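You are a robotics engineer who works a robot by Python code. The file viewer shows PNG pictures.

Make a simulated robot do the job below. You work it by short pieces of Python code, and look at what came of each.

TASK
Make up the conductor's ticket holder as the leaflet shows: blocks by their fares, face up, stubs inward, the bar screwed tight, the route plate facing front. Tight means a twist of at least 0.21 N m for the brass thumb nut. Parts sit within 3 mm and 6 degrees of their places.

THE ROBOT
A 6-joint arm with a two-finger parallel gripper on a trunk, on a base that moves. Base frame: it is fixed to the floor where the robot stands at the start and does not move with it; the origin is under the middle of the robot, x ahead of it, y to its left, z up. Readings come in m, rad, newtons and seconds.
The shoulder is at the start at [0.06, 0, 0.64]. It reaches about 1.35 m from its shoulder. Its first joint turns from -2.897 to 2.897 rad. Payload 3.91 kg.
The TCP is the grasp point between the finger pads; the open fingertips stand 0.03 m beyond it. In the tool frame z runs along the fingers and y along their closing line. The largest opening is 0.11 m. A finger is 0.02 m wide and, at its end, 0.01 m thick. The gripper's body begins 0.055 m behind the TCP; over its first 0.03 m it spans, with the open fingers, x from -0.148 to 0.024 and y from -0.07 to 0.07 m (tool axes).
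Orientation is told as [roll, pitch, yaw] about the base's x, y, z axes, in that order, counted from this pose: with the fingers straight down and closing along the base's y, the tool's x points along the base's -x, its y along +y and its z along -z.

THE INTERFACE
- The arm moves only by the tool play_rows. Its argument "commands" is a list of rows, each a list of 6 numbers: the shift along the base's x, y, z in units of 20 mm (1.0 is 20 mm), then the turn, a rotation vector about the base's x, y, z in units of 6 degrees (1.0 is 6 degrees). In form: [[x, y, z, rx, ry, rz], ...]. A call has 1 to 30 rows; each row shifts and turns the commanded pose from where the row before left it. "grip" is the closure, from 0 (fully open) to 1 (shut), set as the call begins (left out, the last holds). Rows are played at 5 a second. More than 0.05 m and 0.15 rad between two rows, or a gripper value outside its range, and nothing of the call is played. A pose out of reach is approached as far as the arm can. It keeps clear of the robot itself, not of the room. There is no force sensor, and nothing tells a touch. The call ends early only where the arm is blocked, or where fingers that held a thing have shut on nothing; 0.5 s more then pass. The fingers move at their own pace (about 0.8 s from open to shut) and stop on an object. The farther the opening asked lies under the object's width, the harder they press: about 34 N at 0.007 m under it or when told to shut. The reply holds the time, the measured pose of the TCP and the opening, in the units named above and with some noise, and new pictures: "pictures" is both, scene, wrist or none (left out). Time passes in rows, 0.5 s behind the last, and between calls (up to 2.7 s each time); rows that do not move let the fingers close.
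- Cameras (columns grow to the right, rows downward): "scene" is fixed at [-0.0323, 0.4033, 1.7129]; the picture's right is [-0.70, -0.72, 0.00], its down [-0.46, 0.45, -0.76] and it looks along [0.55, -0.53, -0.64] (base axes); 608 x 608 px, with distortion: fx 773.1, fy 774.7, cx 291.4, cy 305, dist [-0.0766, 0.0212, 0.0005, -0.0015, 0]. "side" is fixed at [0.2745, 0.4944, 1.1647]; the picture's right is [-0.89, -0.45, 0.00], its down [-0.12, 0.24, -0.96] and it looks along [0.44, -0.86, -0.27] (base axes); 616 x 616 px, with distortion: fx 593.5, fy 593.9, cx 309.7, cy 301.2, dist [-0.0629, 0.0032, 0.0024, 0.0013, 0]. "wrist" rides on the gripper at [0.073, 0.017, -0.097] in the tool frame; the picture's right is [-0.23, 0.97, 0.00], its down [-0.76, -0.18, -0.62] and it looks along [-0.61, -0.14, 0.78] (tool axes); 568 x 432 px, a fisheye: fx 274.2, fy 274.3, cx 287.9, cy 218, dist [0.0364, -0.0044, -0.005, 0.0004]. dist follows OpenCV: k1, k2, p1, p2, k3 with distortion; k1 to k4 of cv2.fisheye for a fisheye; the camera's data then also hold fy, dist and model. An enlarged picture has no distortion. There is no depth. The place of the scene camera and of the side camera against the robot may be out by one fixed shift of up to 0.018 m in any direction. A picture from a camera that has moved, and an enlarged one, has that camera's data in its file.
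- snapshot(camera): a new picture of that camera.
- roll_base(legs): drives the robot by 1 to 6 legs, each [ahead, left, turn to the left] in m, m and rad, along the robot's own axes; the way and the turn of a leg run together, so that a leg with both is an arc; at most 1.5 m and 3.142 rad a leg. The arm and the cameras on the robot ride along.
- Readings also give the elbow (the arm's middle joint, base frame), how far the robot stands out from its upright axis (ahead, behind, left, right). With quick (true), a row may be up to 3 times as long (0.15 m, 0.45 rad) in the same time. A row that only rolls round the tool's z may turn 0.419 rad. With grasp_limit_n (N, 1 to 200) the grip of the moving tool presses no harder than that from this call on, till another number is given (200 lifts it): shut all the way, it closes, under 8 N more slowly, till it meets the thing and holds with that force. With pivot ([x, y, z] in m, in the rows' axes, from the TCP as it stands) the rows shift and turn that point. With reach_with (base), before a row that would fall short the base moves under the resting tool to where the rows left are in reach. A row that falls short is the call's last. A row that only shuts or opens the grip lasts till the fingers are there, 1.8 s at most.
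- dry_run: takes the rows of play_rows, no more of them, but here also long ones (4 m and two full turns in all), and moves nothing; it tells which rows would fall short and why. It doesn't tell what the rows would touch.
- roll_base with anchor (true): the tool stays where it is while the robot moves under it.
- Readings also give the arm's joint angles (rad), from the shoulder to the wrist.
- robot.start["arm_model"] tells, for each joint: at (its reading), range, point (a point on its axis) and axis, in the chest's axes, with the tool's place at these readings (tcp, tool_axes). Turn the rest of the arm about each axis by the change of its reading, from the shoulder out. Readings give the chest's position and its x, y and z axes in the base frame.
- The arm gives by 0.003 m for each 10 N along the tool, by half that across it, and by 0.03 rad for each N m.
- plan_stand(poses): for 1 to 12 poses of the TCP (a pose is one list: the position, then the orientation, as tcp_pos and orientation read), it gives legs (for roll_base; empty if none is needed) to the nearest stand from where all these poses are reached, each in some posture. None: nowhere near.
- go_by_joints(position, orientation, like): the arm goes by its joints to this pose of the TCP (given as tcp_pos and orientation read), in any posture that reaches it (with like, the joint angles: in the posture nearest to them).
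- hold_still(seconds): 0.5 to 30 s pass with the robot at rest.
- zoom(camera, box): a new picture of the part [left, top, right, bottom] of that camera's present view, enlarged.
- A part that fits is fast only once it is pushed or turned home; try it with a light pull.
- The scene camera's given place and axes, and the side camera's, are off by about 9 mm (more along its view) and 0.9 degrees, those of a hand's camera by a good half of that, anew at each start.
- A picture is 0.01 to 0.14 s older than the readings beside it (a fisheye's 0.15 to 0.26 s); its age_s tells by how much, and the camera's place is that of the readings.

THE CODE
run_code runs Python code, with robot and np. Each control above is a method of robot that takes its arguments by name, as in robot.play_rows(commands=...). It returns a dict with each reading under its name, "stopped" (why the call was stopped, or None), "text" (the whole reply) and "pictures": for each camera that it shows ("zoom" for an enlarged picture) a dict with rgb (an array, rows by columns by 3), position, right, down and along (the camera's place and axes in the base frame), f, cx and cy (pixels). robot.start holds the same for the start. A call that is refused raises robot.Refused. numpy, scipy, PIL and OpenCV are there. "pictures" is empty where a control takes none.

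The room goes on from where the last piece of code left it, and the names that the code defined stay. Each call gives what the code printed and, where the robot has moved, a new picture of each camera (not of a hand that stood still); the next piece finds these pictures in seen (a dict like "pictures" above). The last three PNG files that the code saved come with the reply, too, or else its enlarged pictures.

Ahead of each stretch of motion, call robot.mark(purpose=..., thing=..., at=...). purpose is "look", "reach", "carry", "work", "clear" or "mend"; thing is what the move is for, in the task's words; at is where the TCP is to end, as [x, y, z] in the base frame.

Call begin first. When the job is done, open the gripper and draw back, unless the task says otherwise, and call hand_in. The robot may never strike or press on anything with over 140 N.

Request:
begin()

```text
The code runs in /workdir/runs/start0.
t: 0.0
tcp_pos: [0.4146, -0.4525, 1.1472]
orientation: [-0.001, 0.002, 0.001]
opening: 0.1097
joint angles: [0.908, -0.016, 0.0, 1.45, 0.0, 1.707, -0.908]
elbow: [0.0826, -0.0262, 1.2344]
robot x, y, heading: [-0.001, 0.0003, 0.002]
stands out: [0.565, 0.305, 0.305, 0.523]
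chest position: [0.0607, -0.0012, 0.6389]
chest axes: [[1.0, 0.0, -0.0022], [0.0, 1.0, 0.0015], [0.0022, -0.0015, 1.0]]
at 0 s; pictures: scene, wrist, side
```

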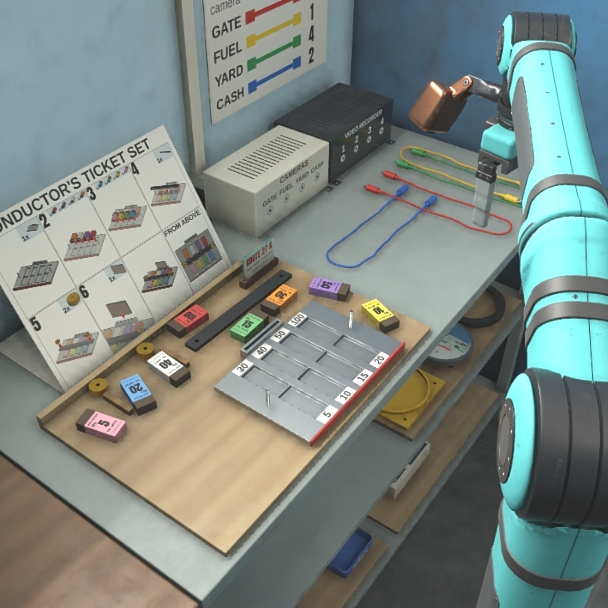

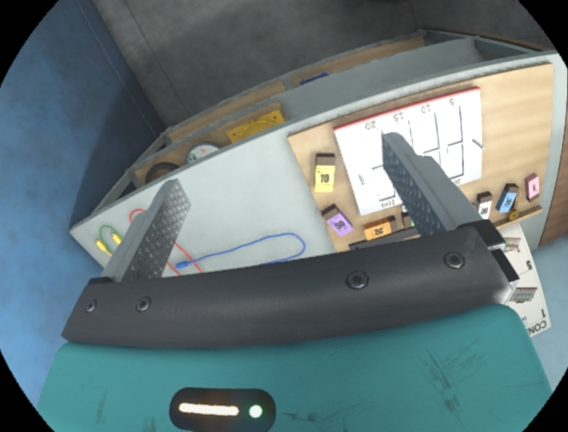

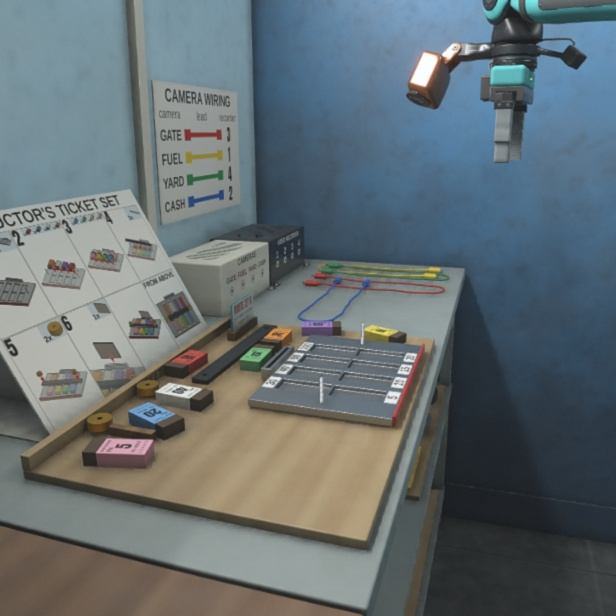

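```python
print(robot.start.keys())
print(robot.start['arm_model'])
for k,p in robot.start['pictures'].items():
    print(k,{a:b for a,b in p.items() if a!='rgb'})
from PIL import Image
Z={}
def zoom(cam,box,name=None):
    r=robot.zoom(camera=cam,box=box)
    p=r['pictures']['zoom']
    if name:
        Image.fromarray(p['rgb']).save(name+'.png'); Z[name]=p
    return p
p=zoom('scene',[0,120,240,400],'leaf')
print({a:b for a,b in p.items() if a!='rgb'},p['rgb'].shape)
zoom('side',[0,180,220,440],'leaf2')
zoom('scene',[200,260,430,490],'holder');
```

```text
dict_keys(['stopped', 'text', 't', 'tcp_pos', 'orientation', 'opening', 'joint angles', 'elbow', 'robot x, y, heading', 'stands out', 'chest position', 'chest axes', 'pictures', 'arm_model'])
{'at': [0.90775, -0.01641, 0.0, 1.44967, 0.00052, 1.70711, -0.90757], 'range': [[-2.86234, 2.86234], [-1.46608, 2.05949], [0.0, 0.0], [0.03491, 2.56563], [-2.86234, 2.86234], [-2.00713, 2.00713], [-3.00197, 3.00197]], 'point': [[-0.0011, 0.0008, -0.1493], [-0.0014, 0.001, 0.0007], [-0.0036, 0.0036, 0.1785], [0.0198, -0.0269, 0.5942], [0.1225, -0.1584, 0.6645], [0.3492, -0.4489, 0.7165], [0.3495, -0.449, 0.6465]], 'axis': [[0.0022, -0.0015, -1.0], [0.7881, 0.6155, 0.0008], [0.0, 0.0, 0.0], [0.7881, 0.6155, 0.0008], [0.6094, -0.7805, 0.1397], [0.7881, 0.6155, 0.0012], [0.0034, -0.0023, -1.0]], 'slides': [False, False, False, False, False, False, False], 'tcp': [0.3499, -0.4493, 0.5115], 'tool_axes': [[-1.0, 0.0002, -0.0034], [0.0002, 1.0, -0.0023], [0.0034, -0.0023, -1.0]]}
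scene {'position': array([-0.0323,  0.4033,  1.7129]), 'right': array([-0.6958, -0.7182,  0.    ]), 'down': array([-0.4629,  0.4485, -0.7646]), 'along': array([ 0.5491, -0.532 , -0.6445]), 'f': 773.1, 'cx': 291.4, 'cy': 305.0, 'fy': 774.7, 'dist': array([-0.0766,  0.0212,  0.0005, -0.0015,  0.    ]), 'model': 'radial', 'age_s': 0.032}
wrist {'position': array([ 0.3404, -0.4361,  1.2449]), 'right': array([0.2281, 0.9736, 0.0018]), 'down': array([ 0.7619, -0.1796,  0.6223]), 'along': array([ 0.6062, -0.1406, -0.7827]), 'f': 274.2, 'cx': 287.9, 'cy': 218.0, 'fy': 274.3, 'dist': array([ 0.0364, -0.0044, -0.005 ,  0.0004]), 'model': 'fisheye', 'age_s': 0.22}
side {'position': array([0.2745, 0.4944, 1.1647]), 'right': array([-0.8921, -0.4519,  0.    ]), 'down': array([-0.1211,  0.2391, -0.9634]), 'along': array([ 0.4353, -0.8594, -0.268 ]), 'f': 593.5, 'cx': 309.7, 'cy': 301.2, 'fy': 593.9, 'dist': array([-0.0629,  0.0032,  0.0024,  0.0013,  0.    ]), 'model': 'radial', 'age_s': 0.033}
{'position': array([-0.0323,  0.4033,  1.7129]), 'right': array([-0.6958, -0.7182,  0.    ]), 'down': array([-0.4629,  0.4485, -0.7646]), 'along': array([ 0.5491, -0.532 , -0.6445]), 'f': 1660.8, 'cx': 676.3, 'cy': 402.1, 'age_s': 0.032} (608, 608, 3)
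at 0 s; pictures: leaf.png, leaf2.png, holder.png
```

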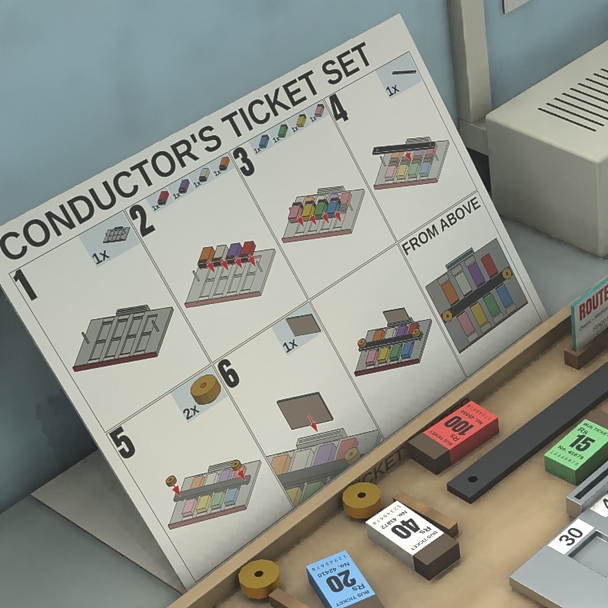

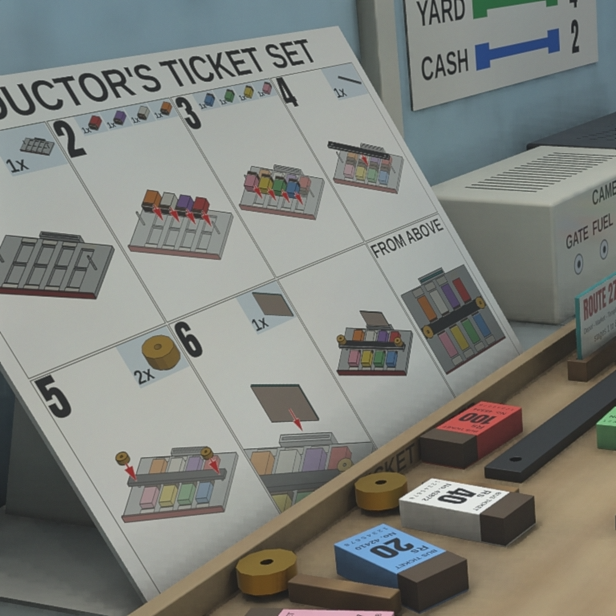

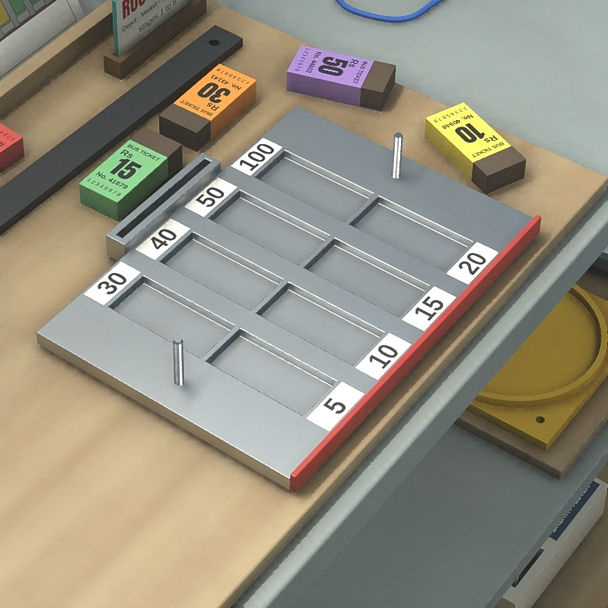

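```python
zoom('scene',[40,170,140,270],'a')
zoom('scene',[100,135,200,235],'b')
zoom('scene',[130,205,230,305],'c');
```

```text
at 0 s; pictures: a.png, b.png, c.png
```

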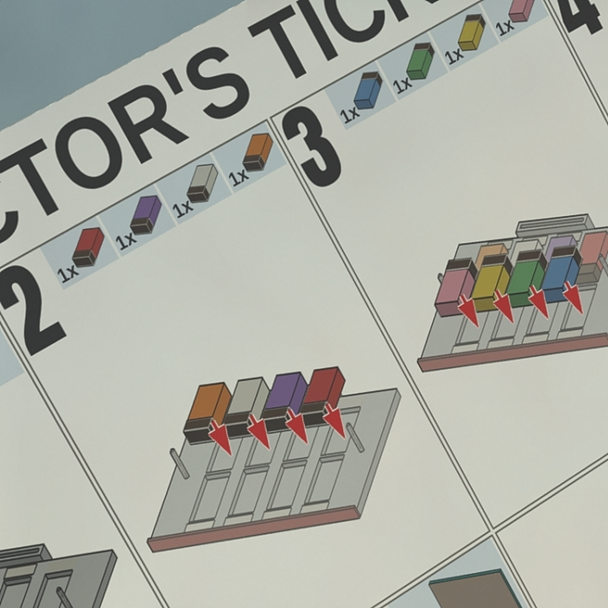

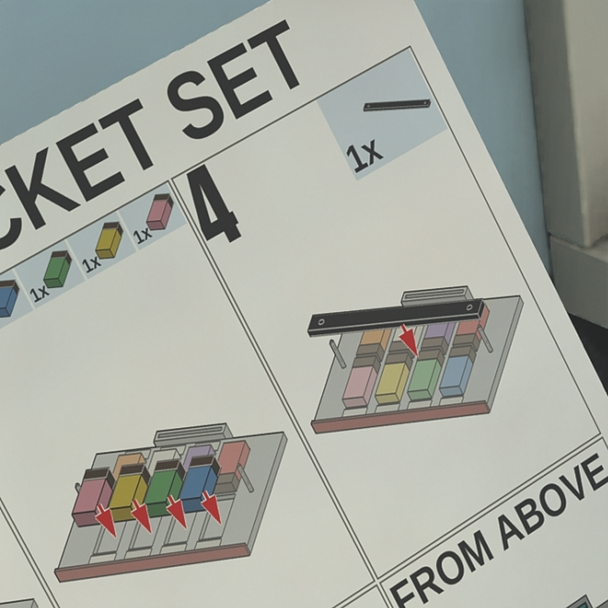

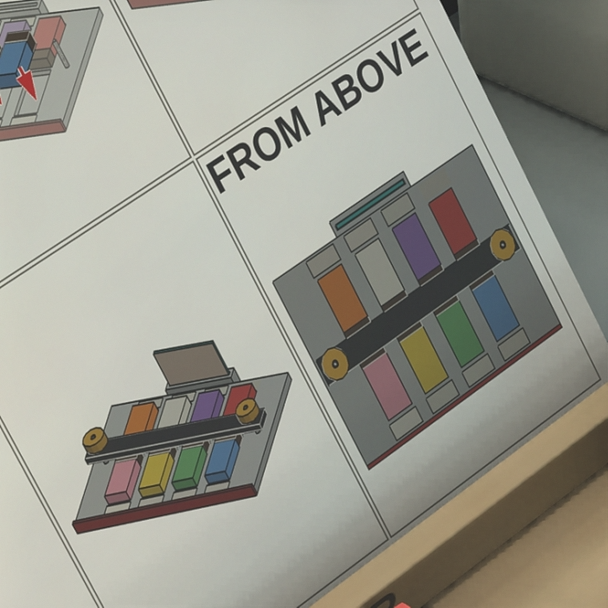

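```python
zoom('scene',[25,280,115,370],'a')
zoom('scene',[75,255,165,345],'b')
zoom('scene',[220,225,310,315],'c');
```

```text
at 0 s; pictures: a.png, b.png, c.png
```

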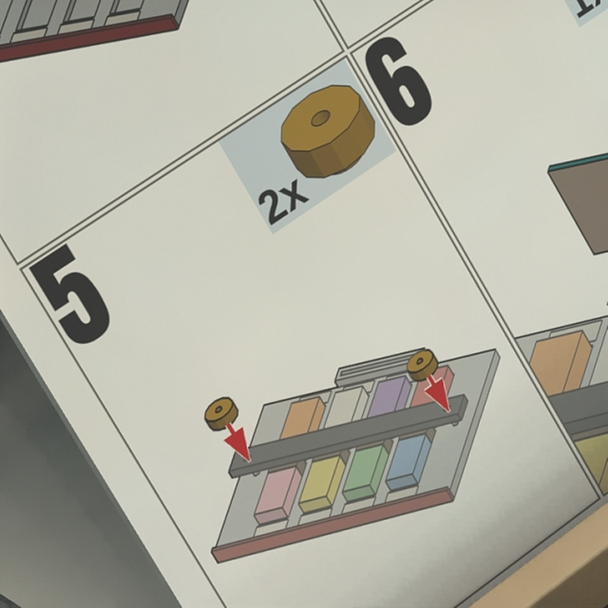

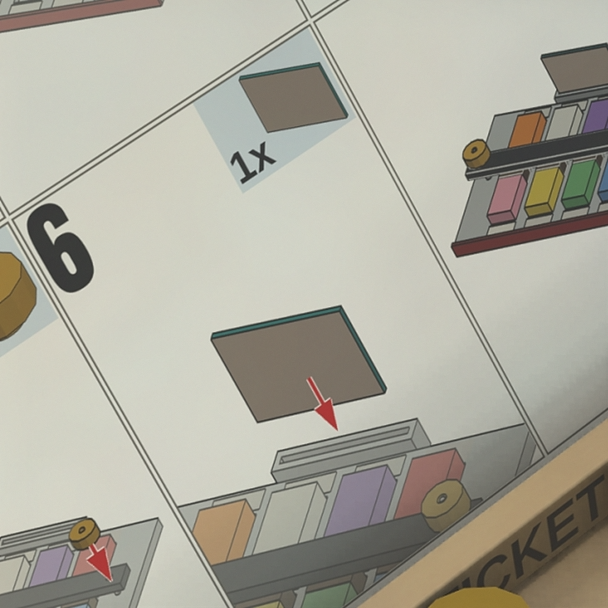

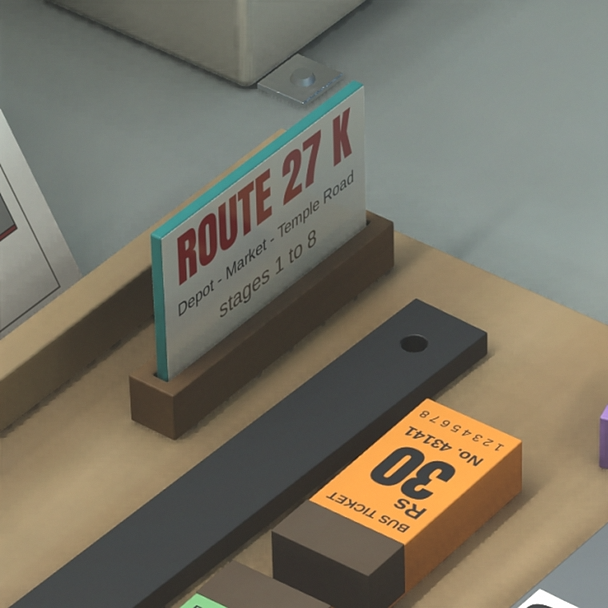

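```python
zoom('scene',[65,325,195,455],'a')
zoom('side',[70,355,220,485],'b')
zoom('side',[240,280,440,440],'c');
```

```text
at 0 s; pictures: a.png, b.png, c.png
```

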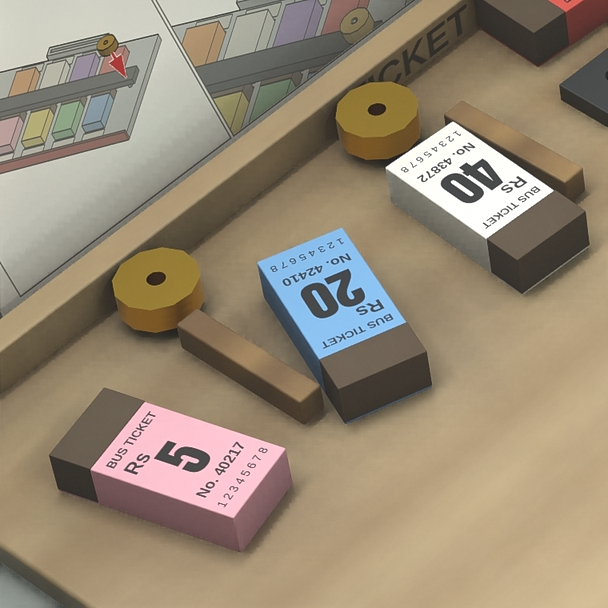

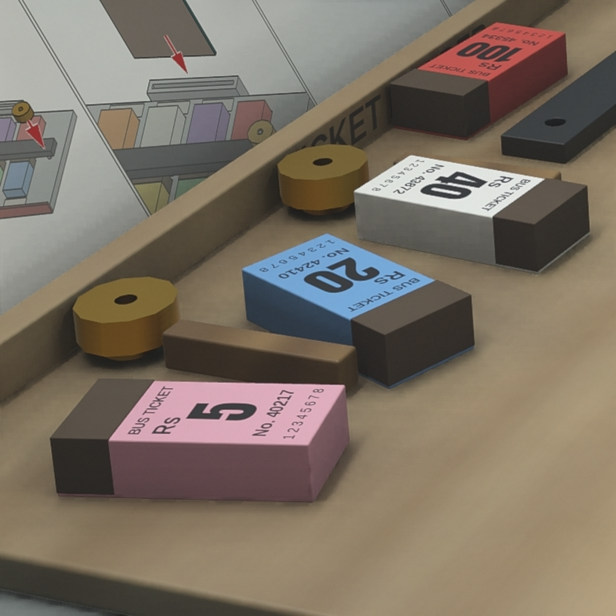

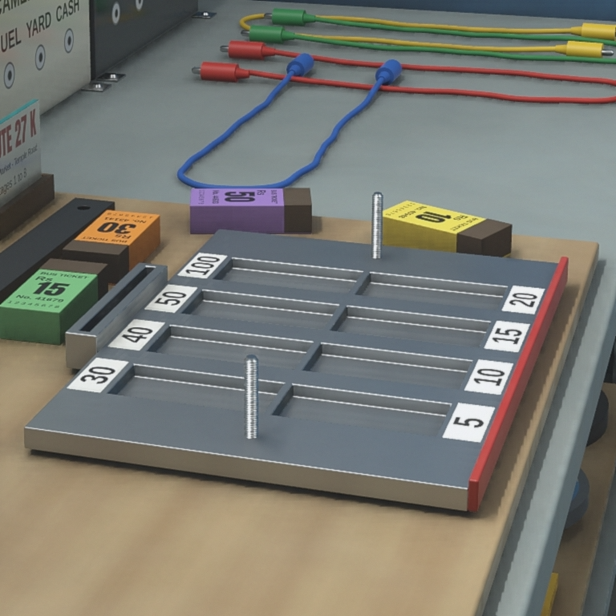

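```python
zoom('side',[460,80,560,180],'g_side0')
zoom('scene',[435,135,535,235],'g_scene0')
zoom('side',[390,0,600,200],'g_side0b');
```

```text
at 0 s; pictures: g_side0.png, g_scene0.png, g_side0b.png
```

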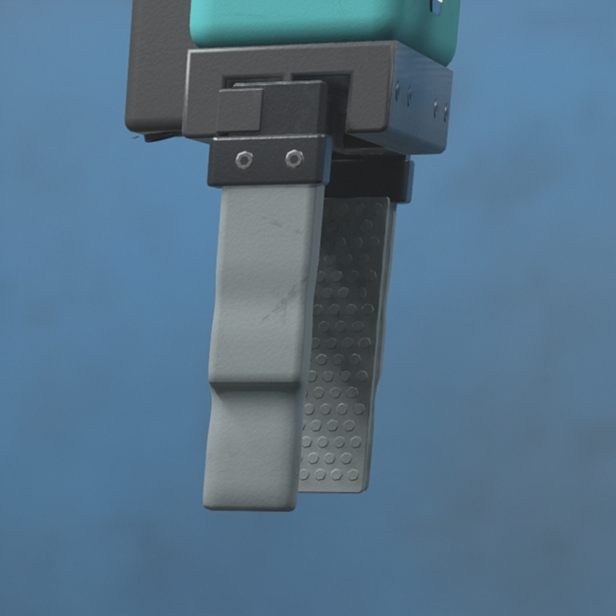

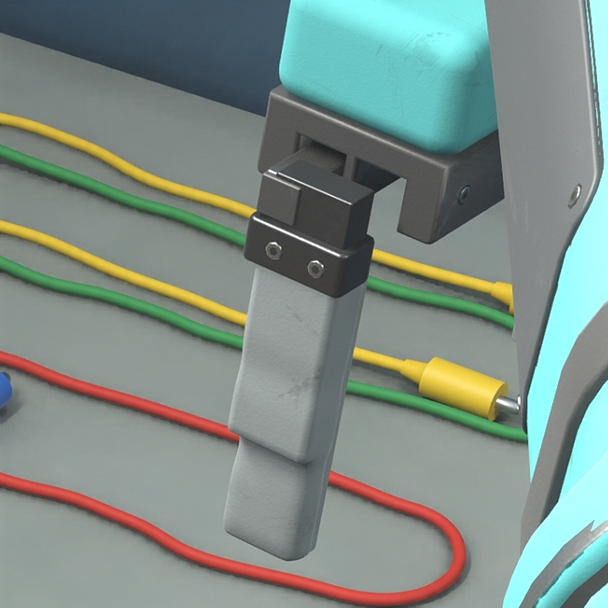

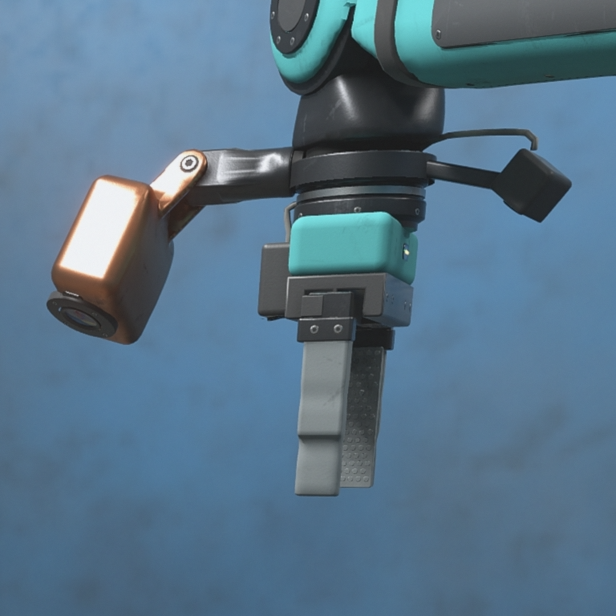

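```python
import cv2, pickle
from scipy.spatial.transform import Rotation as Rot
from scipy.optimize import least_squares
def camR(p):
    R=np.stack([p['right'],p['down'],p['along']],1).astype(float)
    U,_,Vt=np.linalg.svd(R); return U@Vt
def norm_ray(p,uv):
    uv=np.array(uv,float).reshape(-1,1,2)
    K=np.array([[p['f'],0,p['cx']],[0,p.get('fy',p['f']),p['cy']],[0,0,1]])
    if p.get('model')=='fisheye':
        n=cv2.fisheye.undistortPoints(uv,K,np.array(p['dist'],float))
    elif p.get('model')=='radial':
        n=cv2.undistortPoints(uv,K,np.array(p['dist'],float))
    else:
        n=(uv-[p['cx'],p['cy']])/[p['f'],p.get('fy',p['f'])]
    n=n.reshape(-1,2); return np.c_[n,np.ones(len(n))]
def ray(p,uv):
    d=camR(p)@norm_ray(p,uv)[0]; return np.array(p['position'],float),d/np.linalg.norm(d)
def tri(rays):
    A=np.zeros((3,3));b=np.zeros(3)
    for o,d in rays:
        M=np.eye(3)-np.outer(d,d);A+=M;b+=M@o
    X=np.linalg.solve(A,b)
    return X,[np.linalg.norm(np.cross(X-o,d)) for o,d in rays]
S=robot.start['pictures']
np.set_printoptions(precision=4,suppress=True,linewidth=160)
for n,a,b in [('studL',(267.5,391),(322,379)),('studR',(351,312),(362,324)),('nut1',(97,384),(99,418)),('fing',(480,226),(501,162))]:
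    print(n,tri([ray(S['scene'],a),ray(S['side'],b)]))
zoom('scene',[205,350,305,450],'h_sc1')
zoom('scene',[290,355,390,455],'h_sc2')
zoom('scene',[315,290,415,390],'h_sc3');
```

```text
studL (array([ 0.5703, -0.1282,  0.8706]), [np.float64(0.0025079380131892816), np.float64(0.0025079380131891493)])
studR (array([ 0.6047, -0.3488,  0.8742]), [np.float64(0.0036534949148310856), np.float64(0.00365349491483103)])
nut1 (array([0.7877, 0.0362, 0.8407]), [np.float64(0.0021164138264949694), np.float64(0.0021164138264947964)])
fing (array([ 0.4123, -0.3762,  1.13  ]), [np.float64(0.0049960105228014995), np.float64(0.004996010522801307)])
at 0 s; pictures: h_sc1.png, h_sc2.png, h_sc3.png
```

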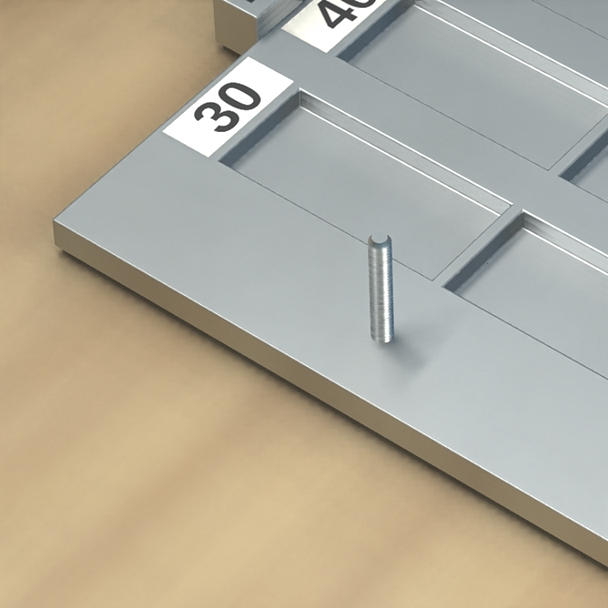

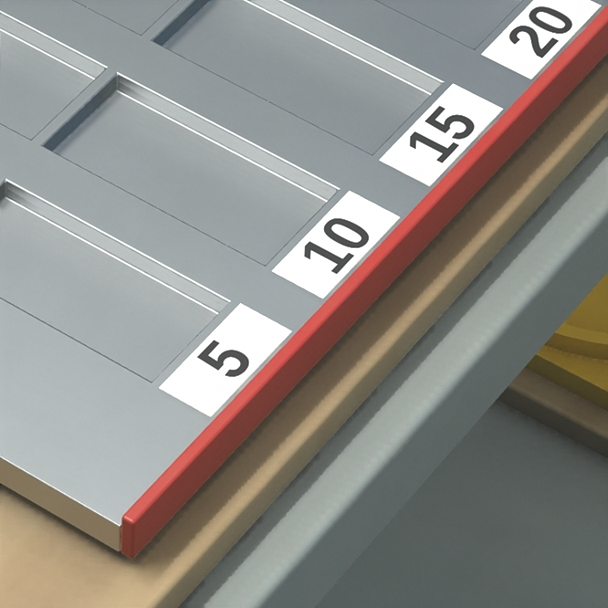

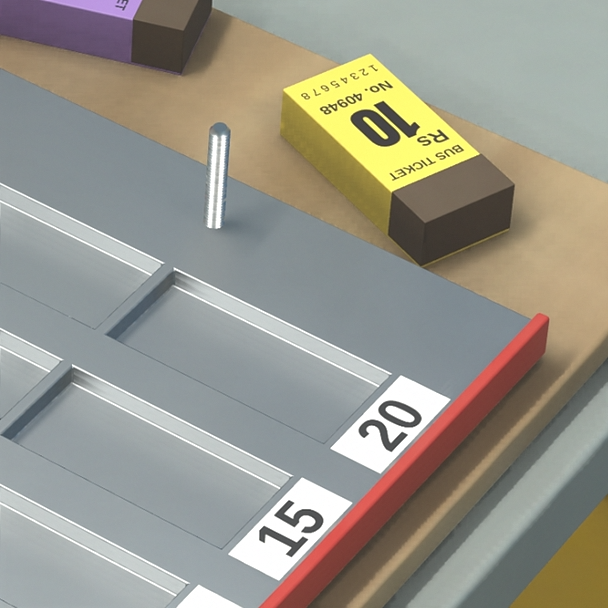

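```python
zoom('scene',[230,285,330,385],'h_sc4')
zoom('side',[242,330,345,433],'h_sd1')
zoom('side',[325,320,435,430],'h_sd2');
```

```text
at 0 s; pictures: h_sc4.png, h_sd1.png, h_sd2.png
```

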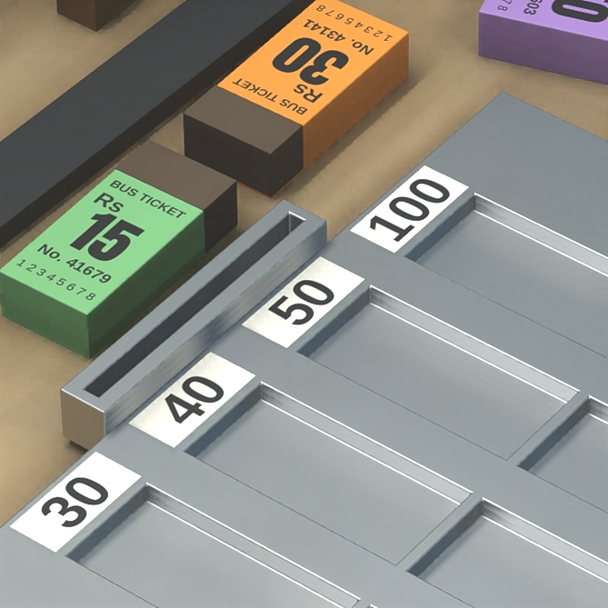

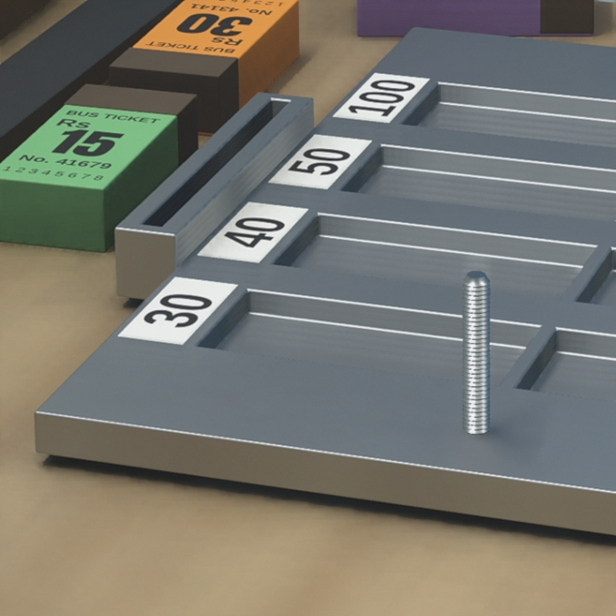

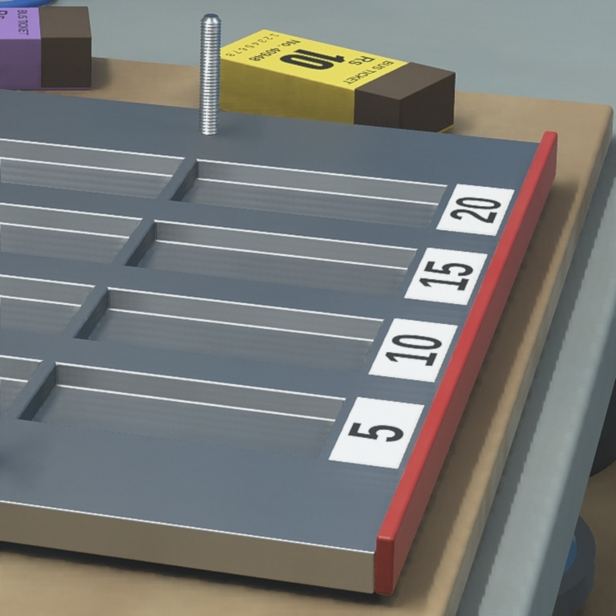

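```python
p=zoom('wrist',[320,70,500,230],'h_w0')
print({a:b for a,b in p.items() if a!='rgb'},p['rgb'].shape)
p=zoom('wrist',[100,160,220,280],'w_f1')
print({a:b for a,b in p.items() if a!='rgb'},p['rgb'].shape)
p=zoom('wrist',[360,115,480,235],'w_f2')
print({a:b for a,b in p.items() if a!='rgb'},p['rgb'].shape)
r=robot.snapshot(camera='wrist'); print(r.keys(), r['text'])
```

```text
{'position': array([ 0.3404, -0.4361,  1.2449]), 'right': array([0.2281, 0.9736, 0.0018]), 'down': array([ 0.7619, -0.1796,  0.6223]), 'along': array([ 0.6062, -0.1406, -0.7827]), 'f': 591.7, 'cx': -69.9, 'cy': 490.4, 'age_s': 0.22} (568, 568, 3)
{'position': array([ 0.3404, -0.4361,  1.2449]), 'right': array([0.2281, 0.9736, 0.0018]), 'down': array([ 0.7619, -0.1796,  0.6223]), 'along': array([ 0.6062, -0.1406, -0.7827]), 'f': 1007.3, 'cx': 822.0, 'cy': 274.7, 'age_s': 0.22} (568, 568, 3)
{'position': array([ 0.3404, -0.4361,  1.2449]), 'right': array([0.2281, 0.9736, 0.0018]), 'down': array([ 0.7619, -0.1796,  0.6223]), 'along': array([ 0.6062, -0.1406, -0.7827]), 'f': 942.5, 'cx': -253.7, 'cy': 469.6, 'age_s': 0.22} (568, 568, 3)
dict_keys(['stopped', 'text', 'taken', 'pictures']) taken
at 0 s; pictures: h_w0.png, w_f1.png, w_f2.png
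```

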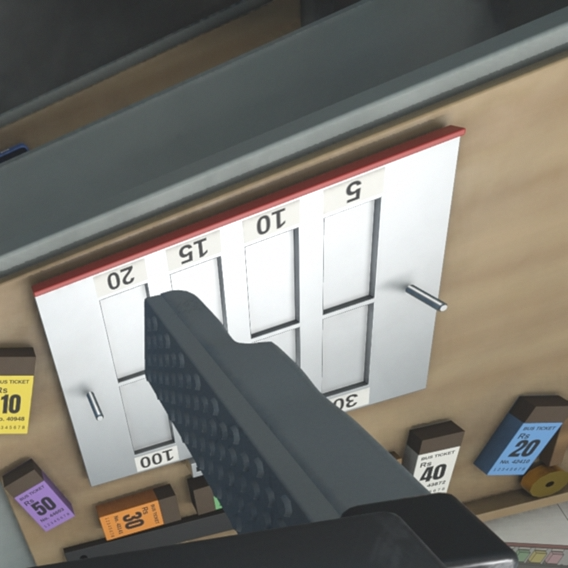

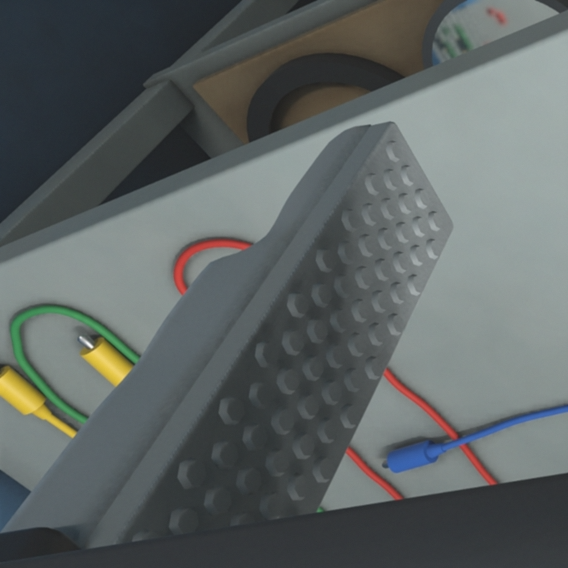

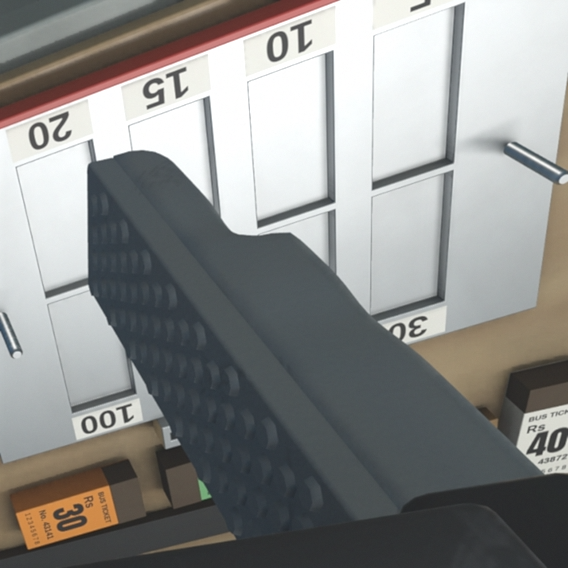

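```python
zoom('scene',[130,295,230,395],'b_sc1')
zoom('side',[135,325,238,428],'b_sd1')
zoom('scene',[258,245,358,345],'b_sc2');
```

```text
at 0 s; pictures: b_sc1.png, b_sd1.png, b_sc2.png
```

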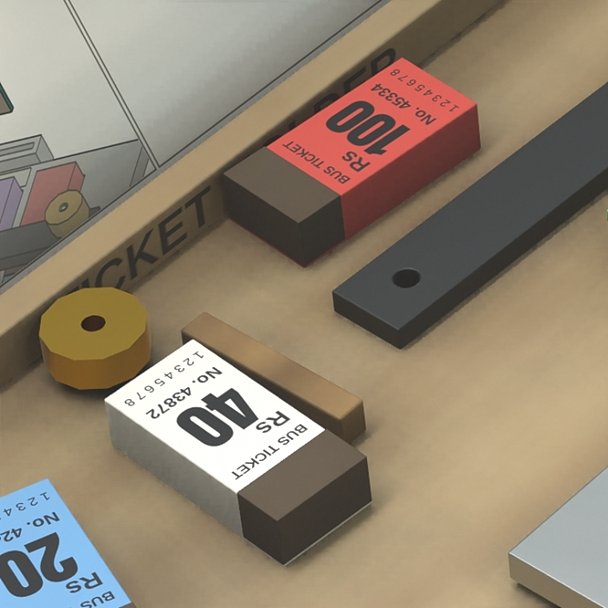

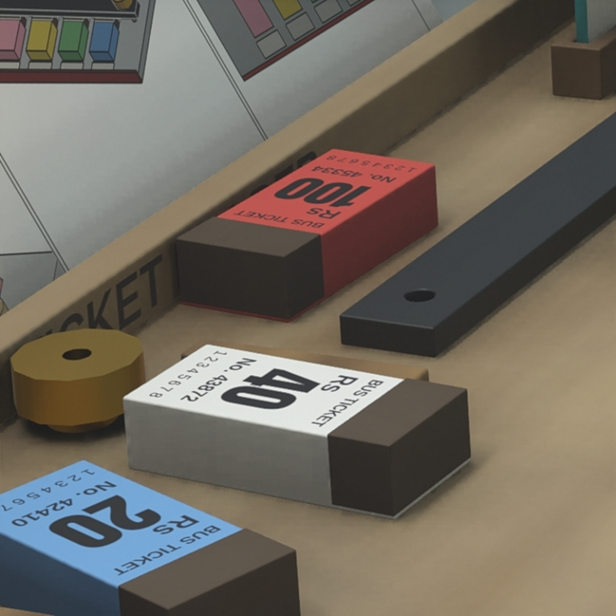

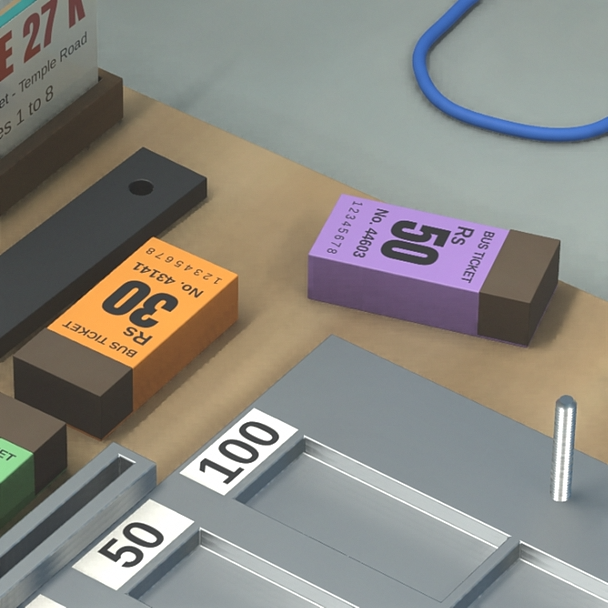

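```python
zoom('scene',[68,350,168,450],'b_sc3')
zoom('side',[78,375,188,485],'b_sd3')
zoom('side',[205,280,308,383],'b_sd2');
```

```text
at 0 s; pictures: b_sc3.png, b_sd3.png, b_sd2.png
```

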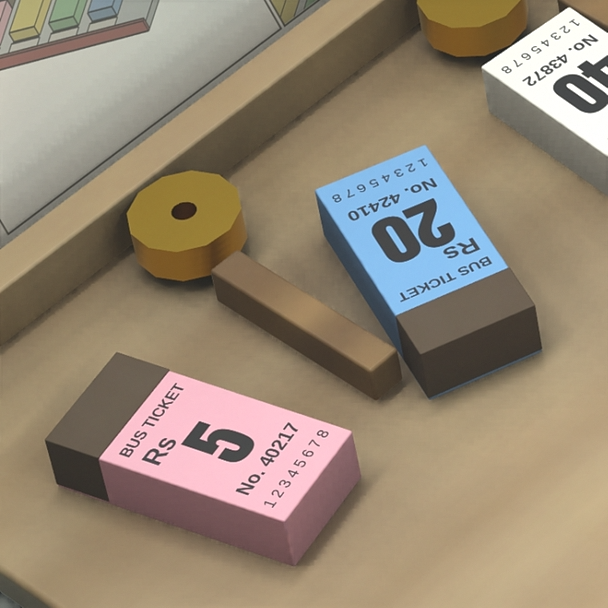

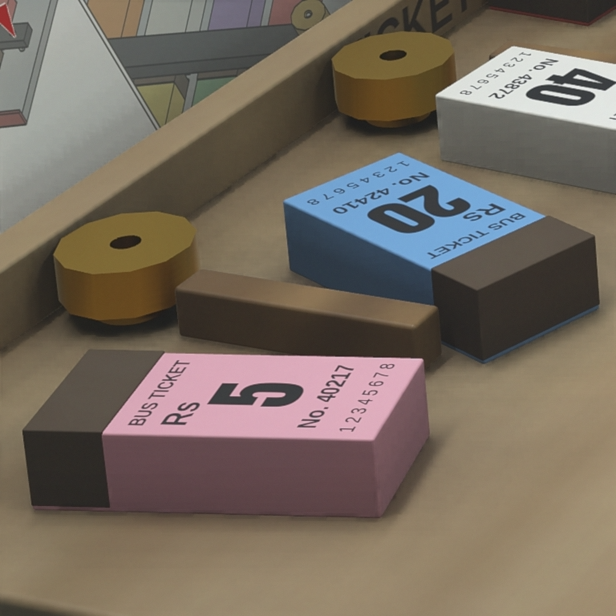

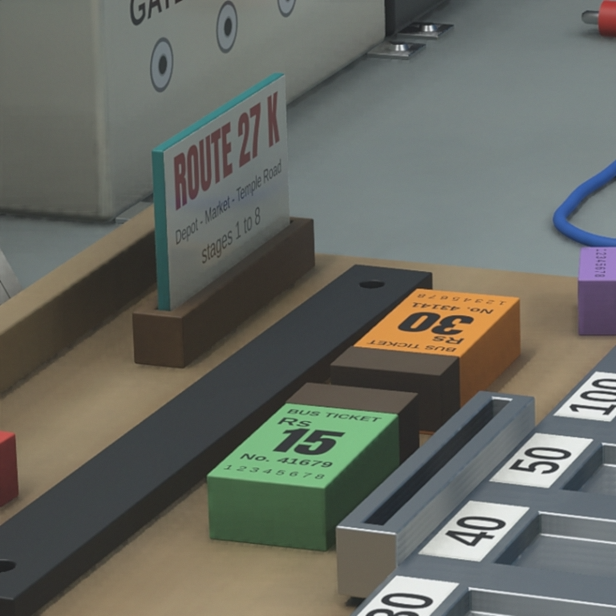

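```python
src = r'''
import numpy as np, cv2
from scipy.spatial.transform import Rotation as Rot
from scipy.optimize import least_squares
from scipy.ndimage import map_coordinates, gaussian_filter
R0=np.diag([-1.,1,-1])
def toolR(o): return Rot.from_euler('xyz',o).as_matrix()@R0
def Rz(a): 
    c,s=np.cos(a),np.sin(a); return np.array([[c,-s,0],[s,c,0],[0,0,1.]])
def rv(w): return cv2.Rodrigues(np.array(w,float))[0]
def edge_fit(img,a,b,w=4,trim=0.12):
    a=np.array(a,float);b=np.array(b,float);L=np.linalg.norm(b-a);t=(b-a)/L;n=np.array([-t[1],t[0]])
    ss=np.linspace(trim*L,(1-trim)*L,max(8,int(L/2)));oo=np.arange(-w,w+.01,.25)
    P_=a+ss[:,None,None]*t+oo[None,:,None]*n
    v=np.stack([map_coordinates(img[...,c],[P_[...,1],P_[...,0]],order=1,mode='nearest') for c in range(3)],-1)
    g=np.linalg.norm(np.gradient(v,axis=1),axis=-1)
    off=[]
    for gi in g:
        k=gi.argmax();m=np.clip(gi-0.6*gi[k],0,None)*(abs(oo-oo[k])<2);off.append((m*oo).sum()/(m.sum()+1e-9))
    off=np.array(off)
    r=least_squares(lambda c:c[0]+c[1]*(ss-L/2)/L-off,[np.median(off),0],loss='cauchy',f_scale=0.3).x
    return a+n*(r[0]-r[1]/2),b+n*(r[0]+r[1]/2)
def refine_poly(rgb,pts,w=4):
    img=gaussian_filter(rgb.astype(float),(.8,.8,0));N=len(pts)
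    Ls=[]
    for i in range(N):
        a,b=edge_fit(img,pts[i],pts[(i+1)%N],w);Ls.append(np.cross([*a,1],[*b,1]))
    out=[]
    for i in range(N):
        x=np.cross(Ls[i-1],Ls[i]);out.append(x[:2]/x[2])
    return np.array(out)
'''
exec(src)
P={};PRI={};OBS=[]
def par(n,v,s):
    P[n]=np.array(v,float).reshape(-1);PRI[n]=(P[n].copy(),np.ones(len(P[n]))*s)
par('shift',[0,0,0],0.010)
for c in('scene','side'):
    par(c+'_t',[0,0,0],0.008);par(c+'_r',[0,0,0],0.011)
par('wrist_t',[0,0,0],0.004);par('wrist_r',[0,0,0],0.007)
par('H',[.587,-.24,.835,0.15],1)
par('lab',[.066,.083,.016,.046],1) # inner u, outer u, half width, pitch
par('stud',[.11,.035],1)
par('blk',[.03,.015,.018,.016],1) # half length, half width, height, stub boundary
par('ztray',[.825],1)
par('screw',[.0055,.015,-.05],1)
par('tip',[.0097,0,.03],np.array([.0005,.0007,.0005]))
def camname(p):
    if np.allclose(p['position'],S['scene']['position']):return 'scene'
    if np.allclose(p['position'],S['side']['position']):return 'side'
    return 'wrist'
def campose(p,Q=None):
    Q=Q or P
    if '_c' not in p: p['_c']=camname(p);p['_R']=camR(p)
    c=p['_c'];R=p['_R']
    t=np.array(p['position'])+R@Q[c+'_t']+(Q['shift'] if c!='wrist' else 0)
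    R=R@rv(Q[c+'_r'])
    if c=='wrist' and p.get('st') is not None and 'e_'+p['st'] in Q:
        e=Q['e_'+p['st']];c0=ST[p['st']]['p'];E=rv(e[3:]);t=c0+e[:3]+E@(t-c0);R=E@R
    return R,t
def proj(p,X,Q=None,pose=None):
    R,t=pose or campose(p,Q);x=(np.array(X)-t)@R
    return x[...,:2]/x[...,2:]*p['f']+[p['cx'],p['cy']]
def cray(n,uv):
    p=Z[n];R,t=campose(p);d=R@norm_ray(p,uv)[0];return t,d/np.linalg.norm(d)
def onz(n,uv,z):
    o,d=cray(n,uv);return o+d*(z-o[2])/d[2]
def Hp(u,v,w=0,Q=None):
    h=(Q or P)['H'];return h[:3]+Rz(h[3])@[u,v,w]
def toH(X): return (np.array(X)-P['H'][:3])@Rz(P['H'][3])
COL={5:(-1,1.5),10:(-1,.5),15:(-1,-.5),20:(-1,-1.5),30:(1,1.5),40:(1,.5),50:(1,-.5),100:(1,-1.5)}
def labpt(f,k):  # k: 0 (u+,v+),1 (u+,v-),2 (u-,v-),3 (u-,v+)
    s,j=COL[f]
    def fn(Q):
        l=Q['lab'];hi=k<2
        u=(l[1] if hi else l[0]) if s>0 else (-l[0] if hi else -l[1])
        return Hp(u,j*l[3]+(l[2] if k in(0,3) else -l[2]),0,Q)
    return fn
def add(img,uv,fn,tag,s=1.0): OBS.append((img,np.array(uv,float),fn,tag,s))
def addlab(img,f,pts,s=.5,ref=True):
    q=refine_poly(Z[img]['rgb'],pts) if ref else pts
    for k in range(4): add(img,q[k],labpt(f,k),f'lab{f}_{k}',s)
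def blkloc(c,b):
    return np.array([{'E':-b[0],'M':b[3],'S':b[0]}[c[0]],b[1] if c[1]=='L' else -b[1],0 if c[-1]=='b' else b[2]])
def blkpt(f,c):
    def fn(Q):
        q=Q[f'B{f}'];return np.array([q[0],q[1],Q['ztray'][0]])+Rz(q[2])@blkloc(c,Q['blk'])
    return fn
def addblk(img,f,**d):
    if f'B{f}' not in P:
        a=onz(img,d['ML'],.843);b=onz(img,d['EL'],.843);c=onz(img,d['SR'],.843)
        par(f'B{f}',[*(b+c)[:2]/2,np.arctan2(*(a-b)[1::-1])],10)
    ks=['EL','ER','MR','ML'];full=all(k in d for k in ks)
    if full:
        q=refine_poly(Z[img]['rgb'],[d[k] for k in ks],3)
        for k,v in zip(ks,q): d[k]=v
    for k,v in d.items(): add(img,v,blkpt(f,k),f'B{f}{k}',.7 if(full and k in ks) else 2)
addlab('h_sc1',30,[(163,131),(247,57),(294,81),(209,156)])
addlab('h_sc2',5,[(159,387),(241,303),(292,332),(211,417)])
addlab('h_sc2',10,[(272,271),(349,191),(400,217),(323,298)])
addlab('h_sc2',15,[(379,160),(452,83),(503,108),(430,186)])
addlab('h_sc3',20,[(331,448),(401,375),(450,398),(381,473)])
addlab('h_sc4',100,[(350,229),(423,166),(469,187),(396,252)])
addlab('h_sc4',50,[(242,324),(319,257),(364,279),(288,347)])
addlab('h_sc4',40,[(129,423),(209,352),(255,376),(175,447)])
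addlab('h_sd1',30,[(118,337),(172,277),(238,283),(184,344)])
addlab('h_sd1',40,[(197,255),(244,203),(308,208),(261,262)])
addlab('h_sd1',50,[(269,182),(312,134),(373,139),(331,188)])
addlab('h_sd1',100,[(332,116),(372,73),(431,78),(392,121)])
addlab('h_sd2',5,[(329,460),(357,397),(424,404),(399,468)])
addlab('h_sd2',10,[(369,374),(394,318),(458,324),(436,382)])
addlab('h_sd2',15,[(405,298),(427,248),(488,253),(467,304)])
addlab('h_sd2',20,[(436,230),(456,184),(514,189),(496,235)])
def studpt(s,top): return lambda Q:Hp(0,s*Q['stud'][0],Q['stud'][1]*top,Q)
for im,uv,s,t in [('h_sc1',(380,239),1,1),('h_sc1',(383,336),1,0),('h_sc3',(220,127),-1,1),('h_sc3',(215,223),-1,0),('h_sd1',(477,274),1,1),('h_sd1',(477,429),1,0),('h_sd2',(211,16),-1,1),('h_sd2',(209,131),-1,0),('w_f2',(564,178),1,1),('w_f2',(16.5,354),-1,1)]:
    add(im,uv,studpt(s,t),f'stud{s}{t}',1.5)
addblk('b_sc1',100,EL=(476,101),ER=(402,57),ML=(341,196),MR=(267,147),SL=(301,223),SR=(224,174),SLb=(304,267),ELb=(480,146))
addblk('b_sd1',100,EL=(435,165),ER=(331,149),ML=(321,235),MR=(217,217),SL=(289,256),SR=(177,237),SLb=(293,320),ELb=(438,226))
addblk('b_sc1',40,EL=(193,340),ER=(104,399),ML=(325,430),MR=(237,493),SL=(369,459),SR=(279,524),SRb=(283,565),SLb=(372,502))
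addblk('b_sd1',40,EL=(207,345),ER=(124,398),ML=(403,380),MR=(328,435),SL=(467,386),SR=(391,445),SRb=(395,517),SLb=(471,459),ERb=(130,468))
addblk('b_sc2',50,EL=(341,194),ER=(308,254),ML=(510,229),MR=(479,292),SL=(560,239),SR=(530,302),SRb=(528,346),ERb=(308,298))
addblk('b_sc2',30,EL=(238,275),ER=(153,237),ML=(132,370),MR=(47,328),SL=(100,397),SR=(13,355),SLb=(101,438))
addblk('b_sd2',30,EL=(519,297),ER=(418,289),ML=(458,356),MR=(353,347),SL=(441,372),SR=(331,364))
addblk('h_sc4',15,EL=(0,272),ER=(88,314),ML=(114,169),MR=(204,209),SL=(146,141),SR=(237,182),ERb=(90,359))
addblk('b_sd2',15,EL=(208,477),ER=(325,484),ML=(285,403),MR=(399,413),SL=(305,383),SR=(419,393),ERb=(327,549),ELb=(211,540))
addblk('b_sc3',20,EL=(425,145),ER=(315,189),ML=(508,268),MR=(396,316),SL=(536,304),SR=(421,354),SRb=(429,399),SLb=(542,351))
addblk('b_sd3',20,EL=(398,153),ER=(284,200),ML=(545,218),MR=(432,267),SL=(594,236),SR=(478,290),SRb=(484,362),SLb=(599,307))
addblk('b_sc3',5,EL=(285,521),ER=(352,432),ML=(100,459),MR=(169,371),SL=(45,442),SR=(117,352),ELb=(294,565),ERb=(361,477))
addblk('b_sd3',5,EL=(374,439),ER=(423,359),ML=(103,433),MR=(165,353),SL=(23,430),SR=(89,350),ELb=(379,516))
addblk('h_sc3',10,EL=(371,54),ER=(282,89),ML=(480,154),MR=(390,192),SL=(515,184),SR=(423,223),SRb=(421,265),SLb=(510,227))
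addblk('h_sd2',10,EL=(267,30),ML=(410,62),MR=(355,90),SL=(455,72),SR=(401,101))
addlab('w_f2',100,[(145,421),(77,441),(72,415),(139,396)],1.0)
addlab('w_f2',10,[(335,46),(246,76),(244,38),(335,5)],1.5)
addlab('w_f2',15,[(210,90),(128,119),(122,86),(206,54)],1.5)
addlab('w_f2',20,[(94,133),(15,162),(6,130),(86,99)],1.5)
def free(n,init=None):
    if n not in P: par(n,init if init is not None else [.7,-.1,.84],10)
    return lambda Q:Q[n]
for n,l in {'nutA':[('b_sc3',(184,210.5)),('b_sd3',(125,241.5))],'nutB':[('b_sc1',(93,323)),('b_sd1',(76.5,354)),('b_sd3',(393,55))],
  'holeL':[('b_sc1',(406,278)),('b_sd1',(420,296))],'holeR':[('b_sc2',(141,187.5)),('b_sd2',(372,284))]}.items():
    for im,uv in l: add(im,uv,free(n),n,1)
ST={}
def station(n,r,sp=.0006,sr=.0015):
    ST[n]=dict(p=np.array(r['tcp_pos']),R=toolR(r['orientation']),o=r['opening'])
def toolpt(st,loc):
    def fn(Q):
        s=ST[st];return s['p']+s['R']@loc(Q,s['o'])
    return fn
def screw(st,sx,sy): return toolpt(st,lambda Q,o:np.array([sx*Q['screw'][0],sy*(o/2+Q['screw'][1]),Q['screw'][2]]))
def tip(st,sx,sy): return toolpt(st,lambda Q,o:np.array([sx*Q['tip'][0],sy*(o/2+Q['tip'][1]),Q['tip'][2]]))
station('s0',robot.start)
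add('g_side0',(244,159),screw('s0',-1,1),'scr',3);add('g_side0',(294,158),screw('s0',1,1),'scr',3)
add('g_scene0',(274,250),screw('s0',-1,1),'scr',3);add('g_scene0',(316,269),screw('s0',1,1),'scr',3)
add('g_side0',(364,492),tip('s0',1,-1),'tip',3)
add('w_f1',(392,121),tip('s0',1,-1),'tip',5);add('w_f1',(453,226),tip('s0',-1,-1),'tip',5)
add('w_f2',(90,165),tip('s0',1,1),'tip',5);add('w_f2',(90,288),tip('s0',-1,1),'tip',5)
def solve(show=True,thr=2.5):
    global SIG
    names=list(P);sz=np.cumsum([0]+[len(P[n]) for n in names])
    un=lambda x:{n:x[sz[i]:sz[i+1]] for i,n in enumerate(names)}
    ims={o[0] for o in OBS}
    def res(x):
        Q=un(x);ps={i:campose(Z[i],Q) for i in ims}
        r=[(proj(Z[i],fn(Q),pose=ps[i])-uv)/s for i,uv,fn,tag,s in OBS]
        return np.concatenate(r+[(Q[n]-PRI[n][0])/PRI[n][1] for n in names])
    o=least_squares(res,np.concatenate([P[n] for n in names]),loss='soft_l1',f_scale=2,x_scale='jac',max_nfev=40)
    P.update({k:v.copy() for k,v in un(o.x).items()});SIG=un(np.sqrt(np.diag(np.linalg.inv(o.jac.T@o.jac))))
    r=o.fun[:2*len(OBS)].reshape(-1,2);print('rms',np.sqrt((r**2).mean()),len(OBS))
    for ob,ri in zip(OBS,r):
        if np.linalg.norm(ri)>thr: print('  out',ob[0],ob[3],ri*ob[4])
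    if show:
        for n in (names if show is True else show): print(n,P[n],'+-',SIG[n])
import time;t0=time.time();solve();print(time.time()-t0)
```

```text
rms 9.649959139206782 221
  out w_f2 stud11 [-6.8169 -1.9542]
  out b_sd1 B40MR [ 1.592  -0.8459]
  out w_f2 lab100_0 [-1.5442 -2.5638]
  out w_f2 lab100_2 [0.6855 4.2423]
  out w_f2 lab100_3 [-0.3162  3.662 ]
  out w_f2 lab10_0 [-1.5642 -4.814 ]
  out w_f2 lab15_0 [ 0.571  -4.3435]
  out w_f2 lab20_0 [ 1.9447 -4.0459]
  out w_f2 lab20_2 [3.5462 2.8417]
  out w_f2 lab20_3 [3.2491 2.6472]
  out b_sc1 holeL [-14.9988   7.6558]
  out b_sd1 holeL [  1.4894 -23.463 ]
  out b_sc2 holeR [-116.1077  161.8773]
  out b_sd2 holeR [13.2843 -3.1586]
  out g_side0 tip [-3.2374 20.0476]
shift [-0.0006 -0.0002 -0.0007] +- [0.0061 0.0081 0.0055]
scene_t [-0.0007 -0.0001  0.0022] +- [0.0052 0.005  0.0065]
scene_r [ 0.0004 -0.0002  0.0014] +- [0.0007 0.0034 0.0029]
side_t [0.0023 0.0013 0.0059] +- [0.0054 0.0056 0.0054]
side_r [-0.0031  0.0017  0.0065] +- [0.0005 0.0042 0.0012]
wrist_t [0.0027 0.0049 0.0031] +- [0.0012 0.0008 0.0019]
wrist_r [-0.002   0.0241  0.011 ] +- [0.0033 0.0066 0.0044]
H [ 0.5867 -0.2403  0.8372  0.1528] +- [0.0019 0.0028 0.0044 0.0044]
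lab [0.0749 0.0907 0.0177 0.049 ] +- [0.0007 0.0008 0.0002 0.0005]
stud [0.113  0.0349] +- [0.0011 0.0004]
blk [0.0342 0.0156 0.0166 0.0185] +- [0.0003 0.0001 0.0002 0.0002]
ztray [0.825] +- [0.0045]
screw [ 0.0054  0.0235 -0.0537] +- [0.0004 0.0023 0.0026]
tip [0.0098 0.0008 0.0292] +- [0.0003 0.0007 0.0007]
B100 [ 0.8097 -0.1648  1.6526] +- [0.0039 0.0037 0.0052]
B40 [ 0.7397 -0.0698 -3.0648] +- [0.0035 0.0042 0.005 ]
B50 [ 0.701  -0.4021 -2.6847] +- [0.0028 0.0024 0.0061]
B30 [ 0.7416 -0.3155  1.7507] +- [0.0032 0.0027 0.0052]
B15 [ 0.7275 -0.2331 -1.3917] +- [0.0031 0.0031 0.005 ]
B20 [ 0.7288 -0.0015  2.9346] +- [0.0035 0.0047 0.0048]
B5 [0.7146 0.0758 0.4159] +- [0.0036 0.0053 0.005 ]
B10 [ 0.5888 -0.412   2.9202] +- [0.0018 0.0022 0.0056]
nutA [0.784  0.0347 0.8401] +- [0.0041 0.0051 0.0044]
nutB [ 0.7999 -0.068   0.8401] +- [0.004  0.0043 0.0044]
holeL [ 0.7512 -0.1323  0.8448] +- [0.0096 0.0117 0.0135]
holeR [ 0.7189 -0.2554  0.8771] +- [0.1697 0.2836 0.1084]
5.0904645919799805
at 0 s; pictures: none, as the robot has not moved
```

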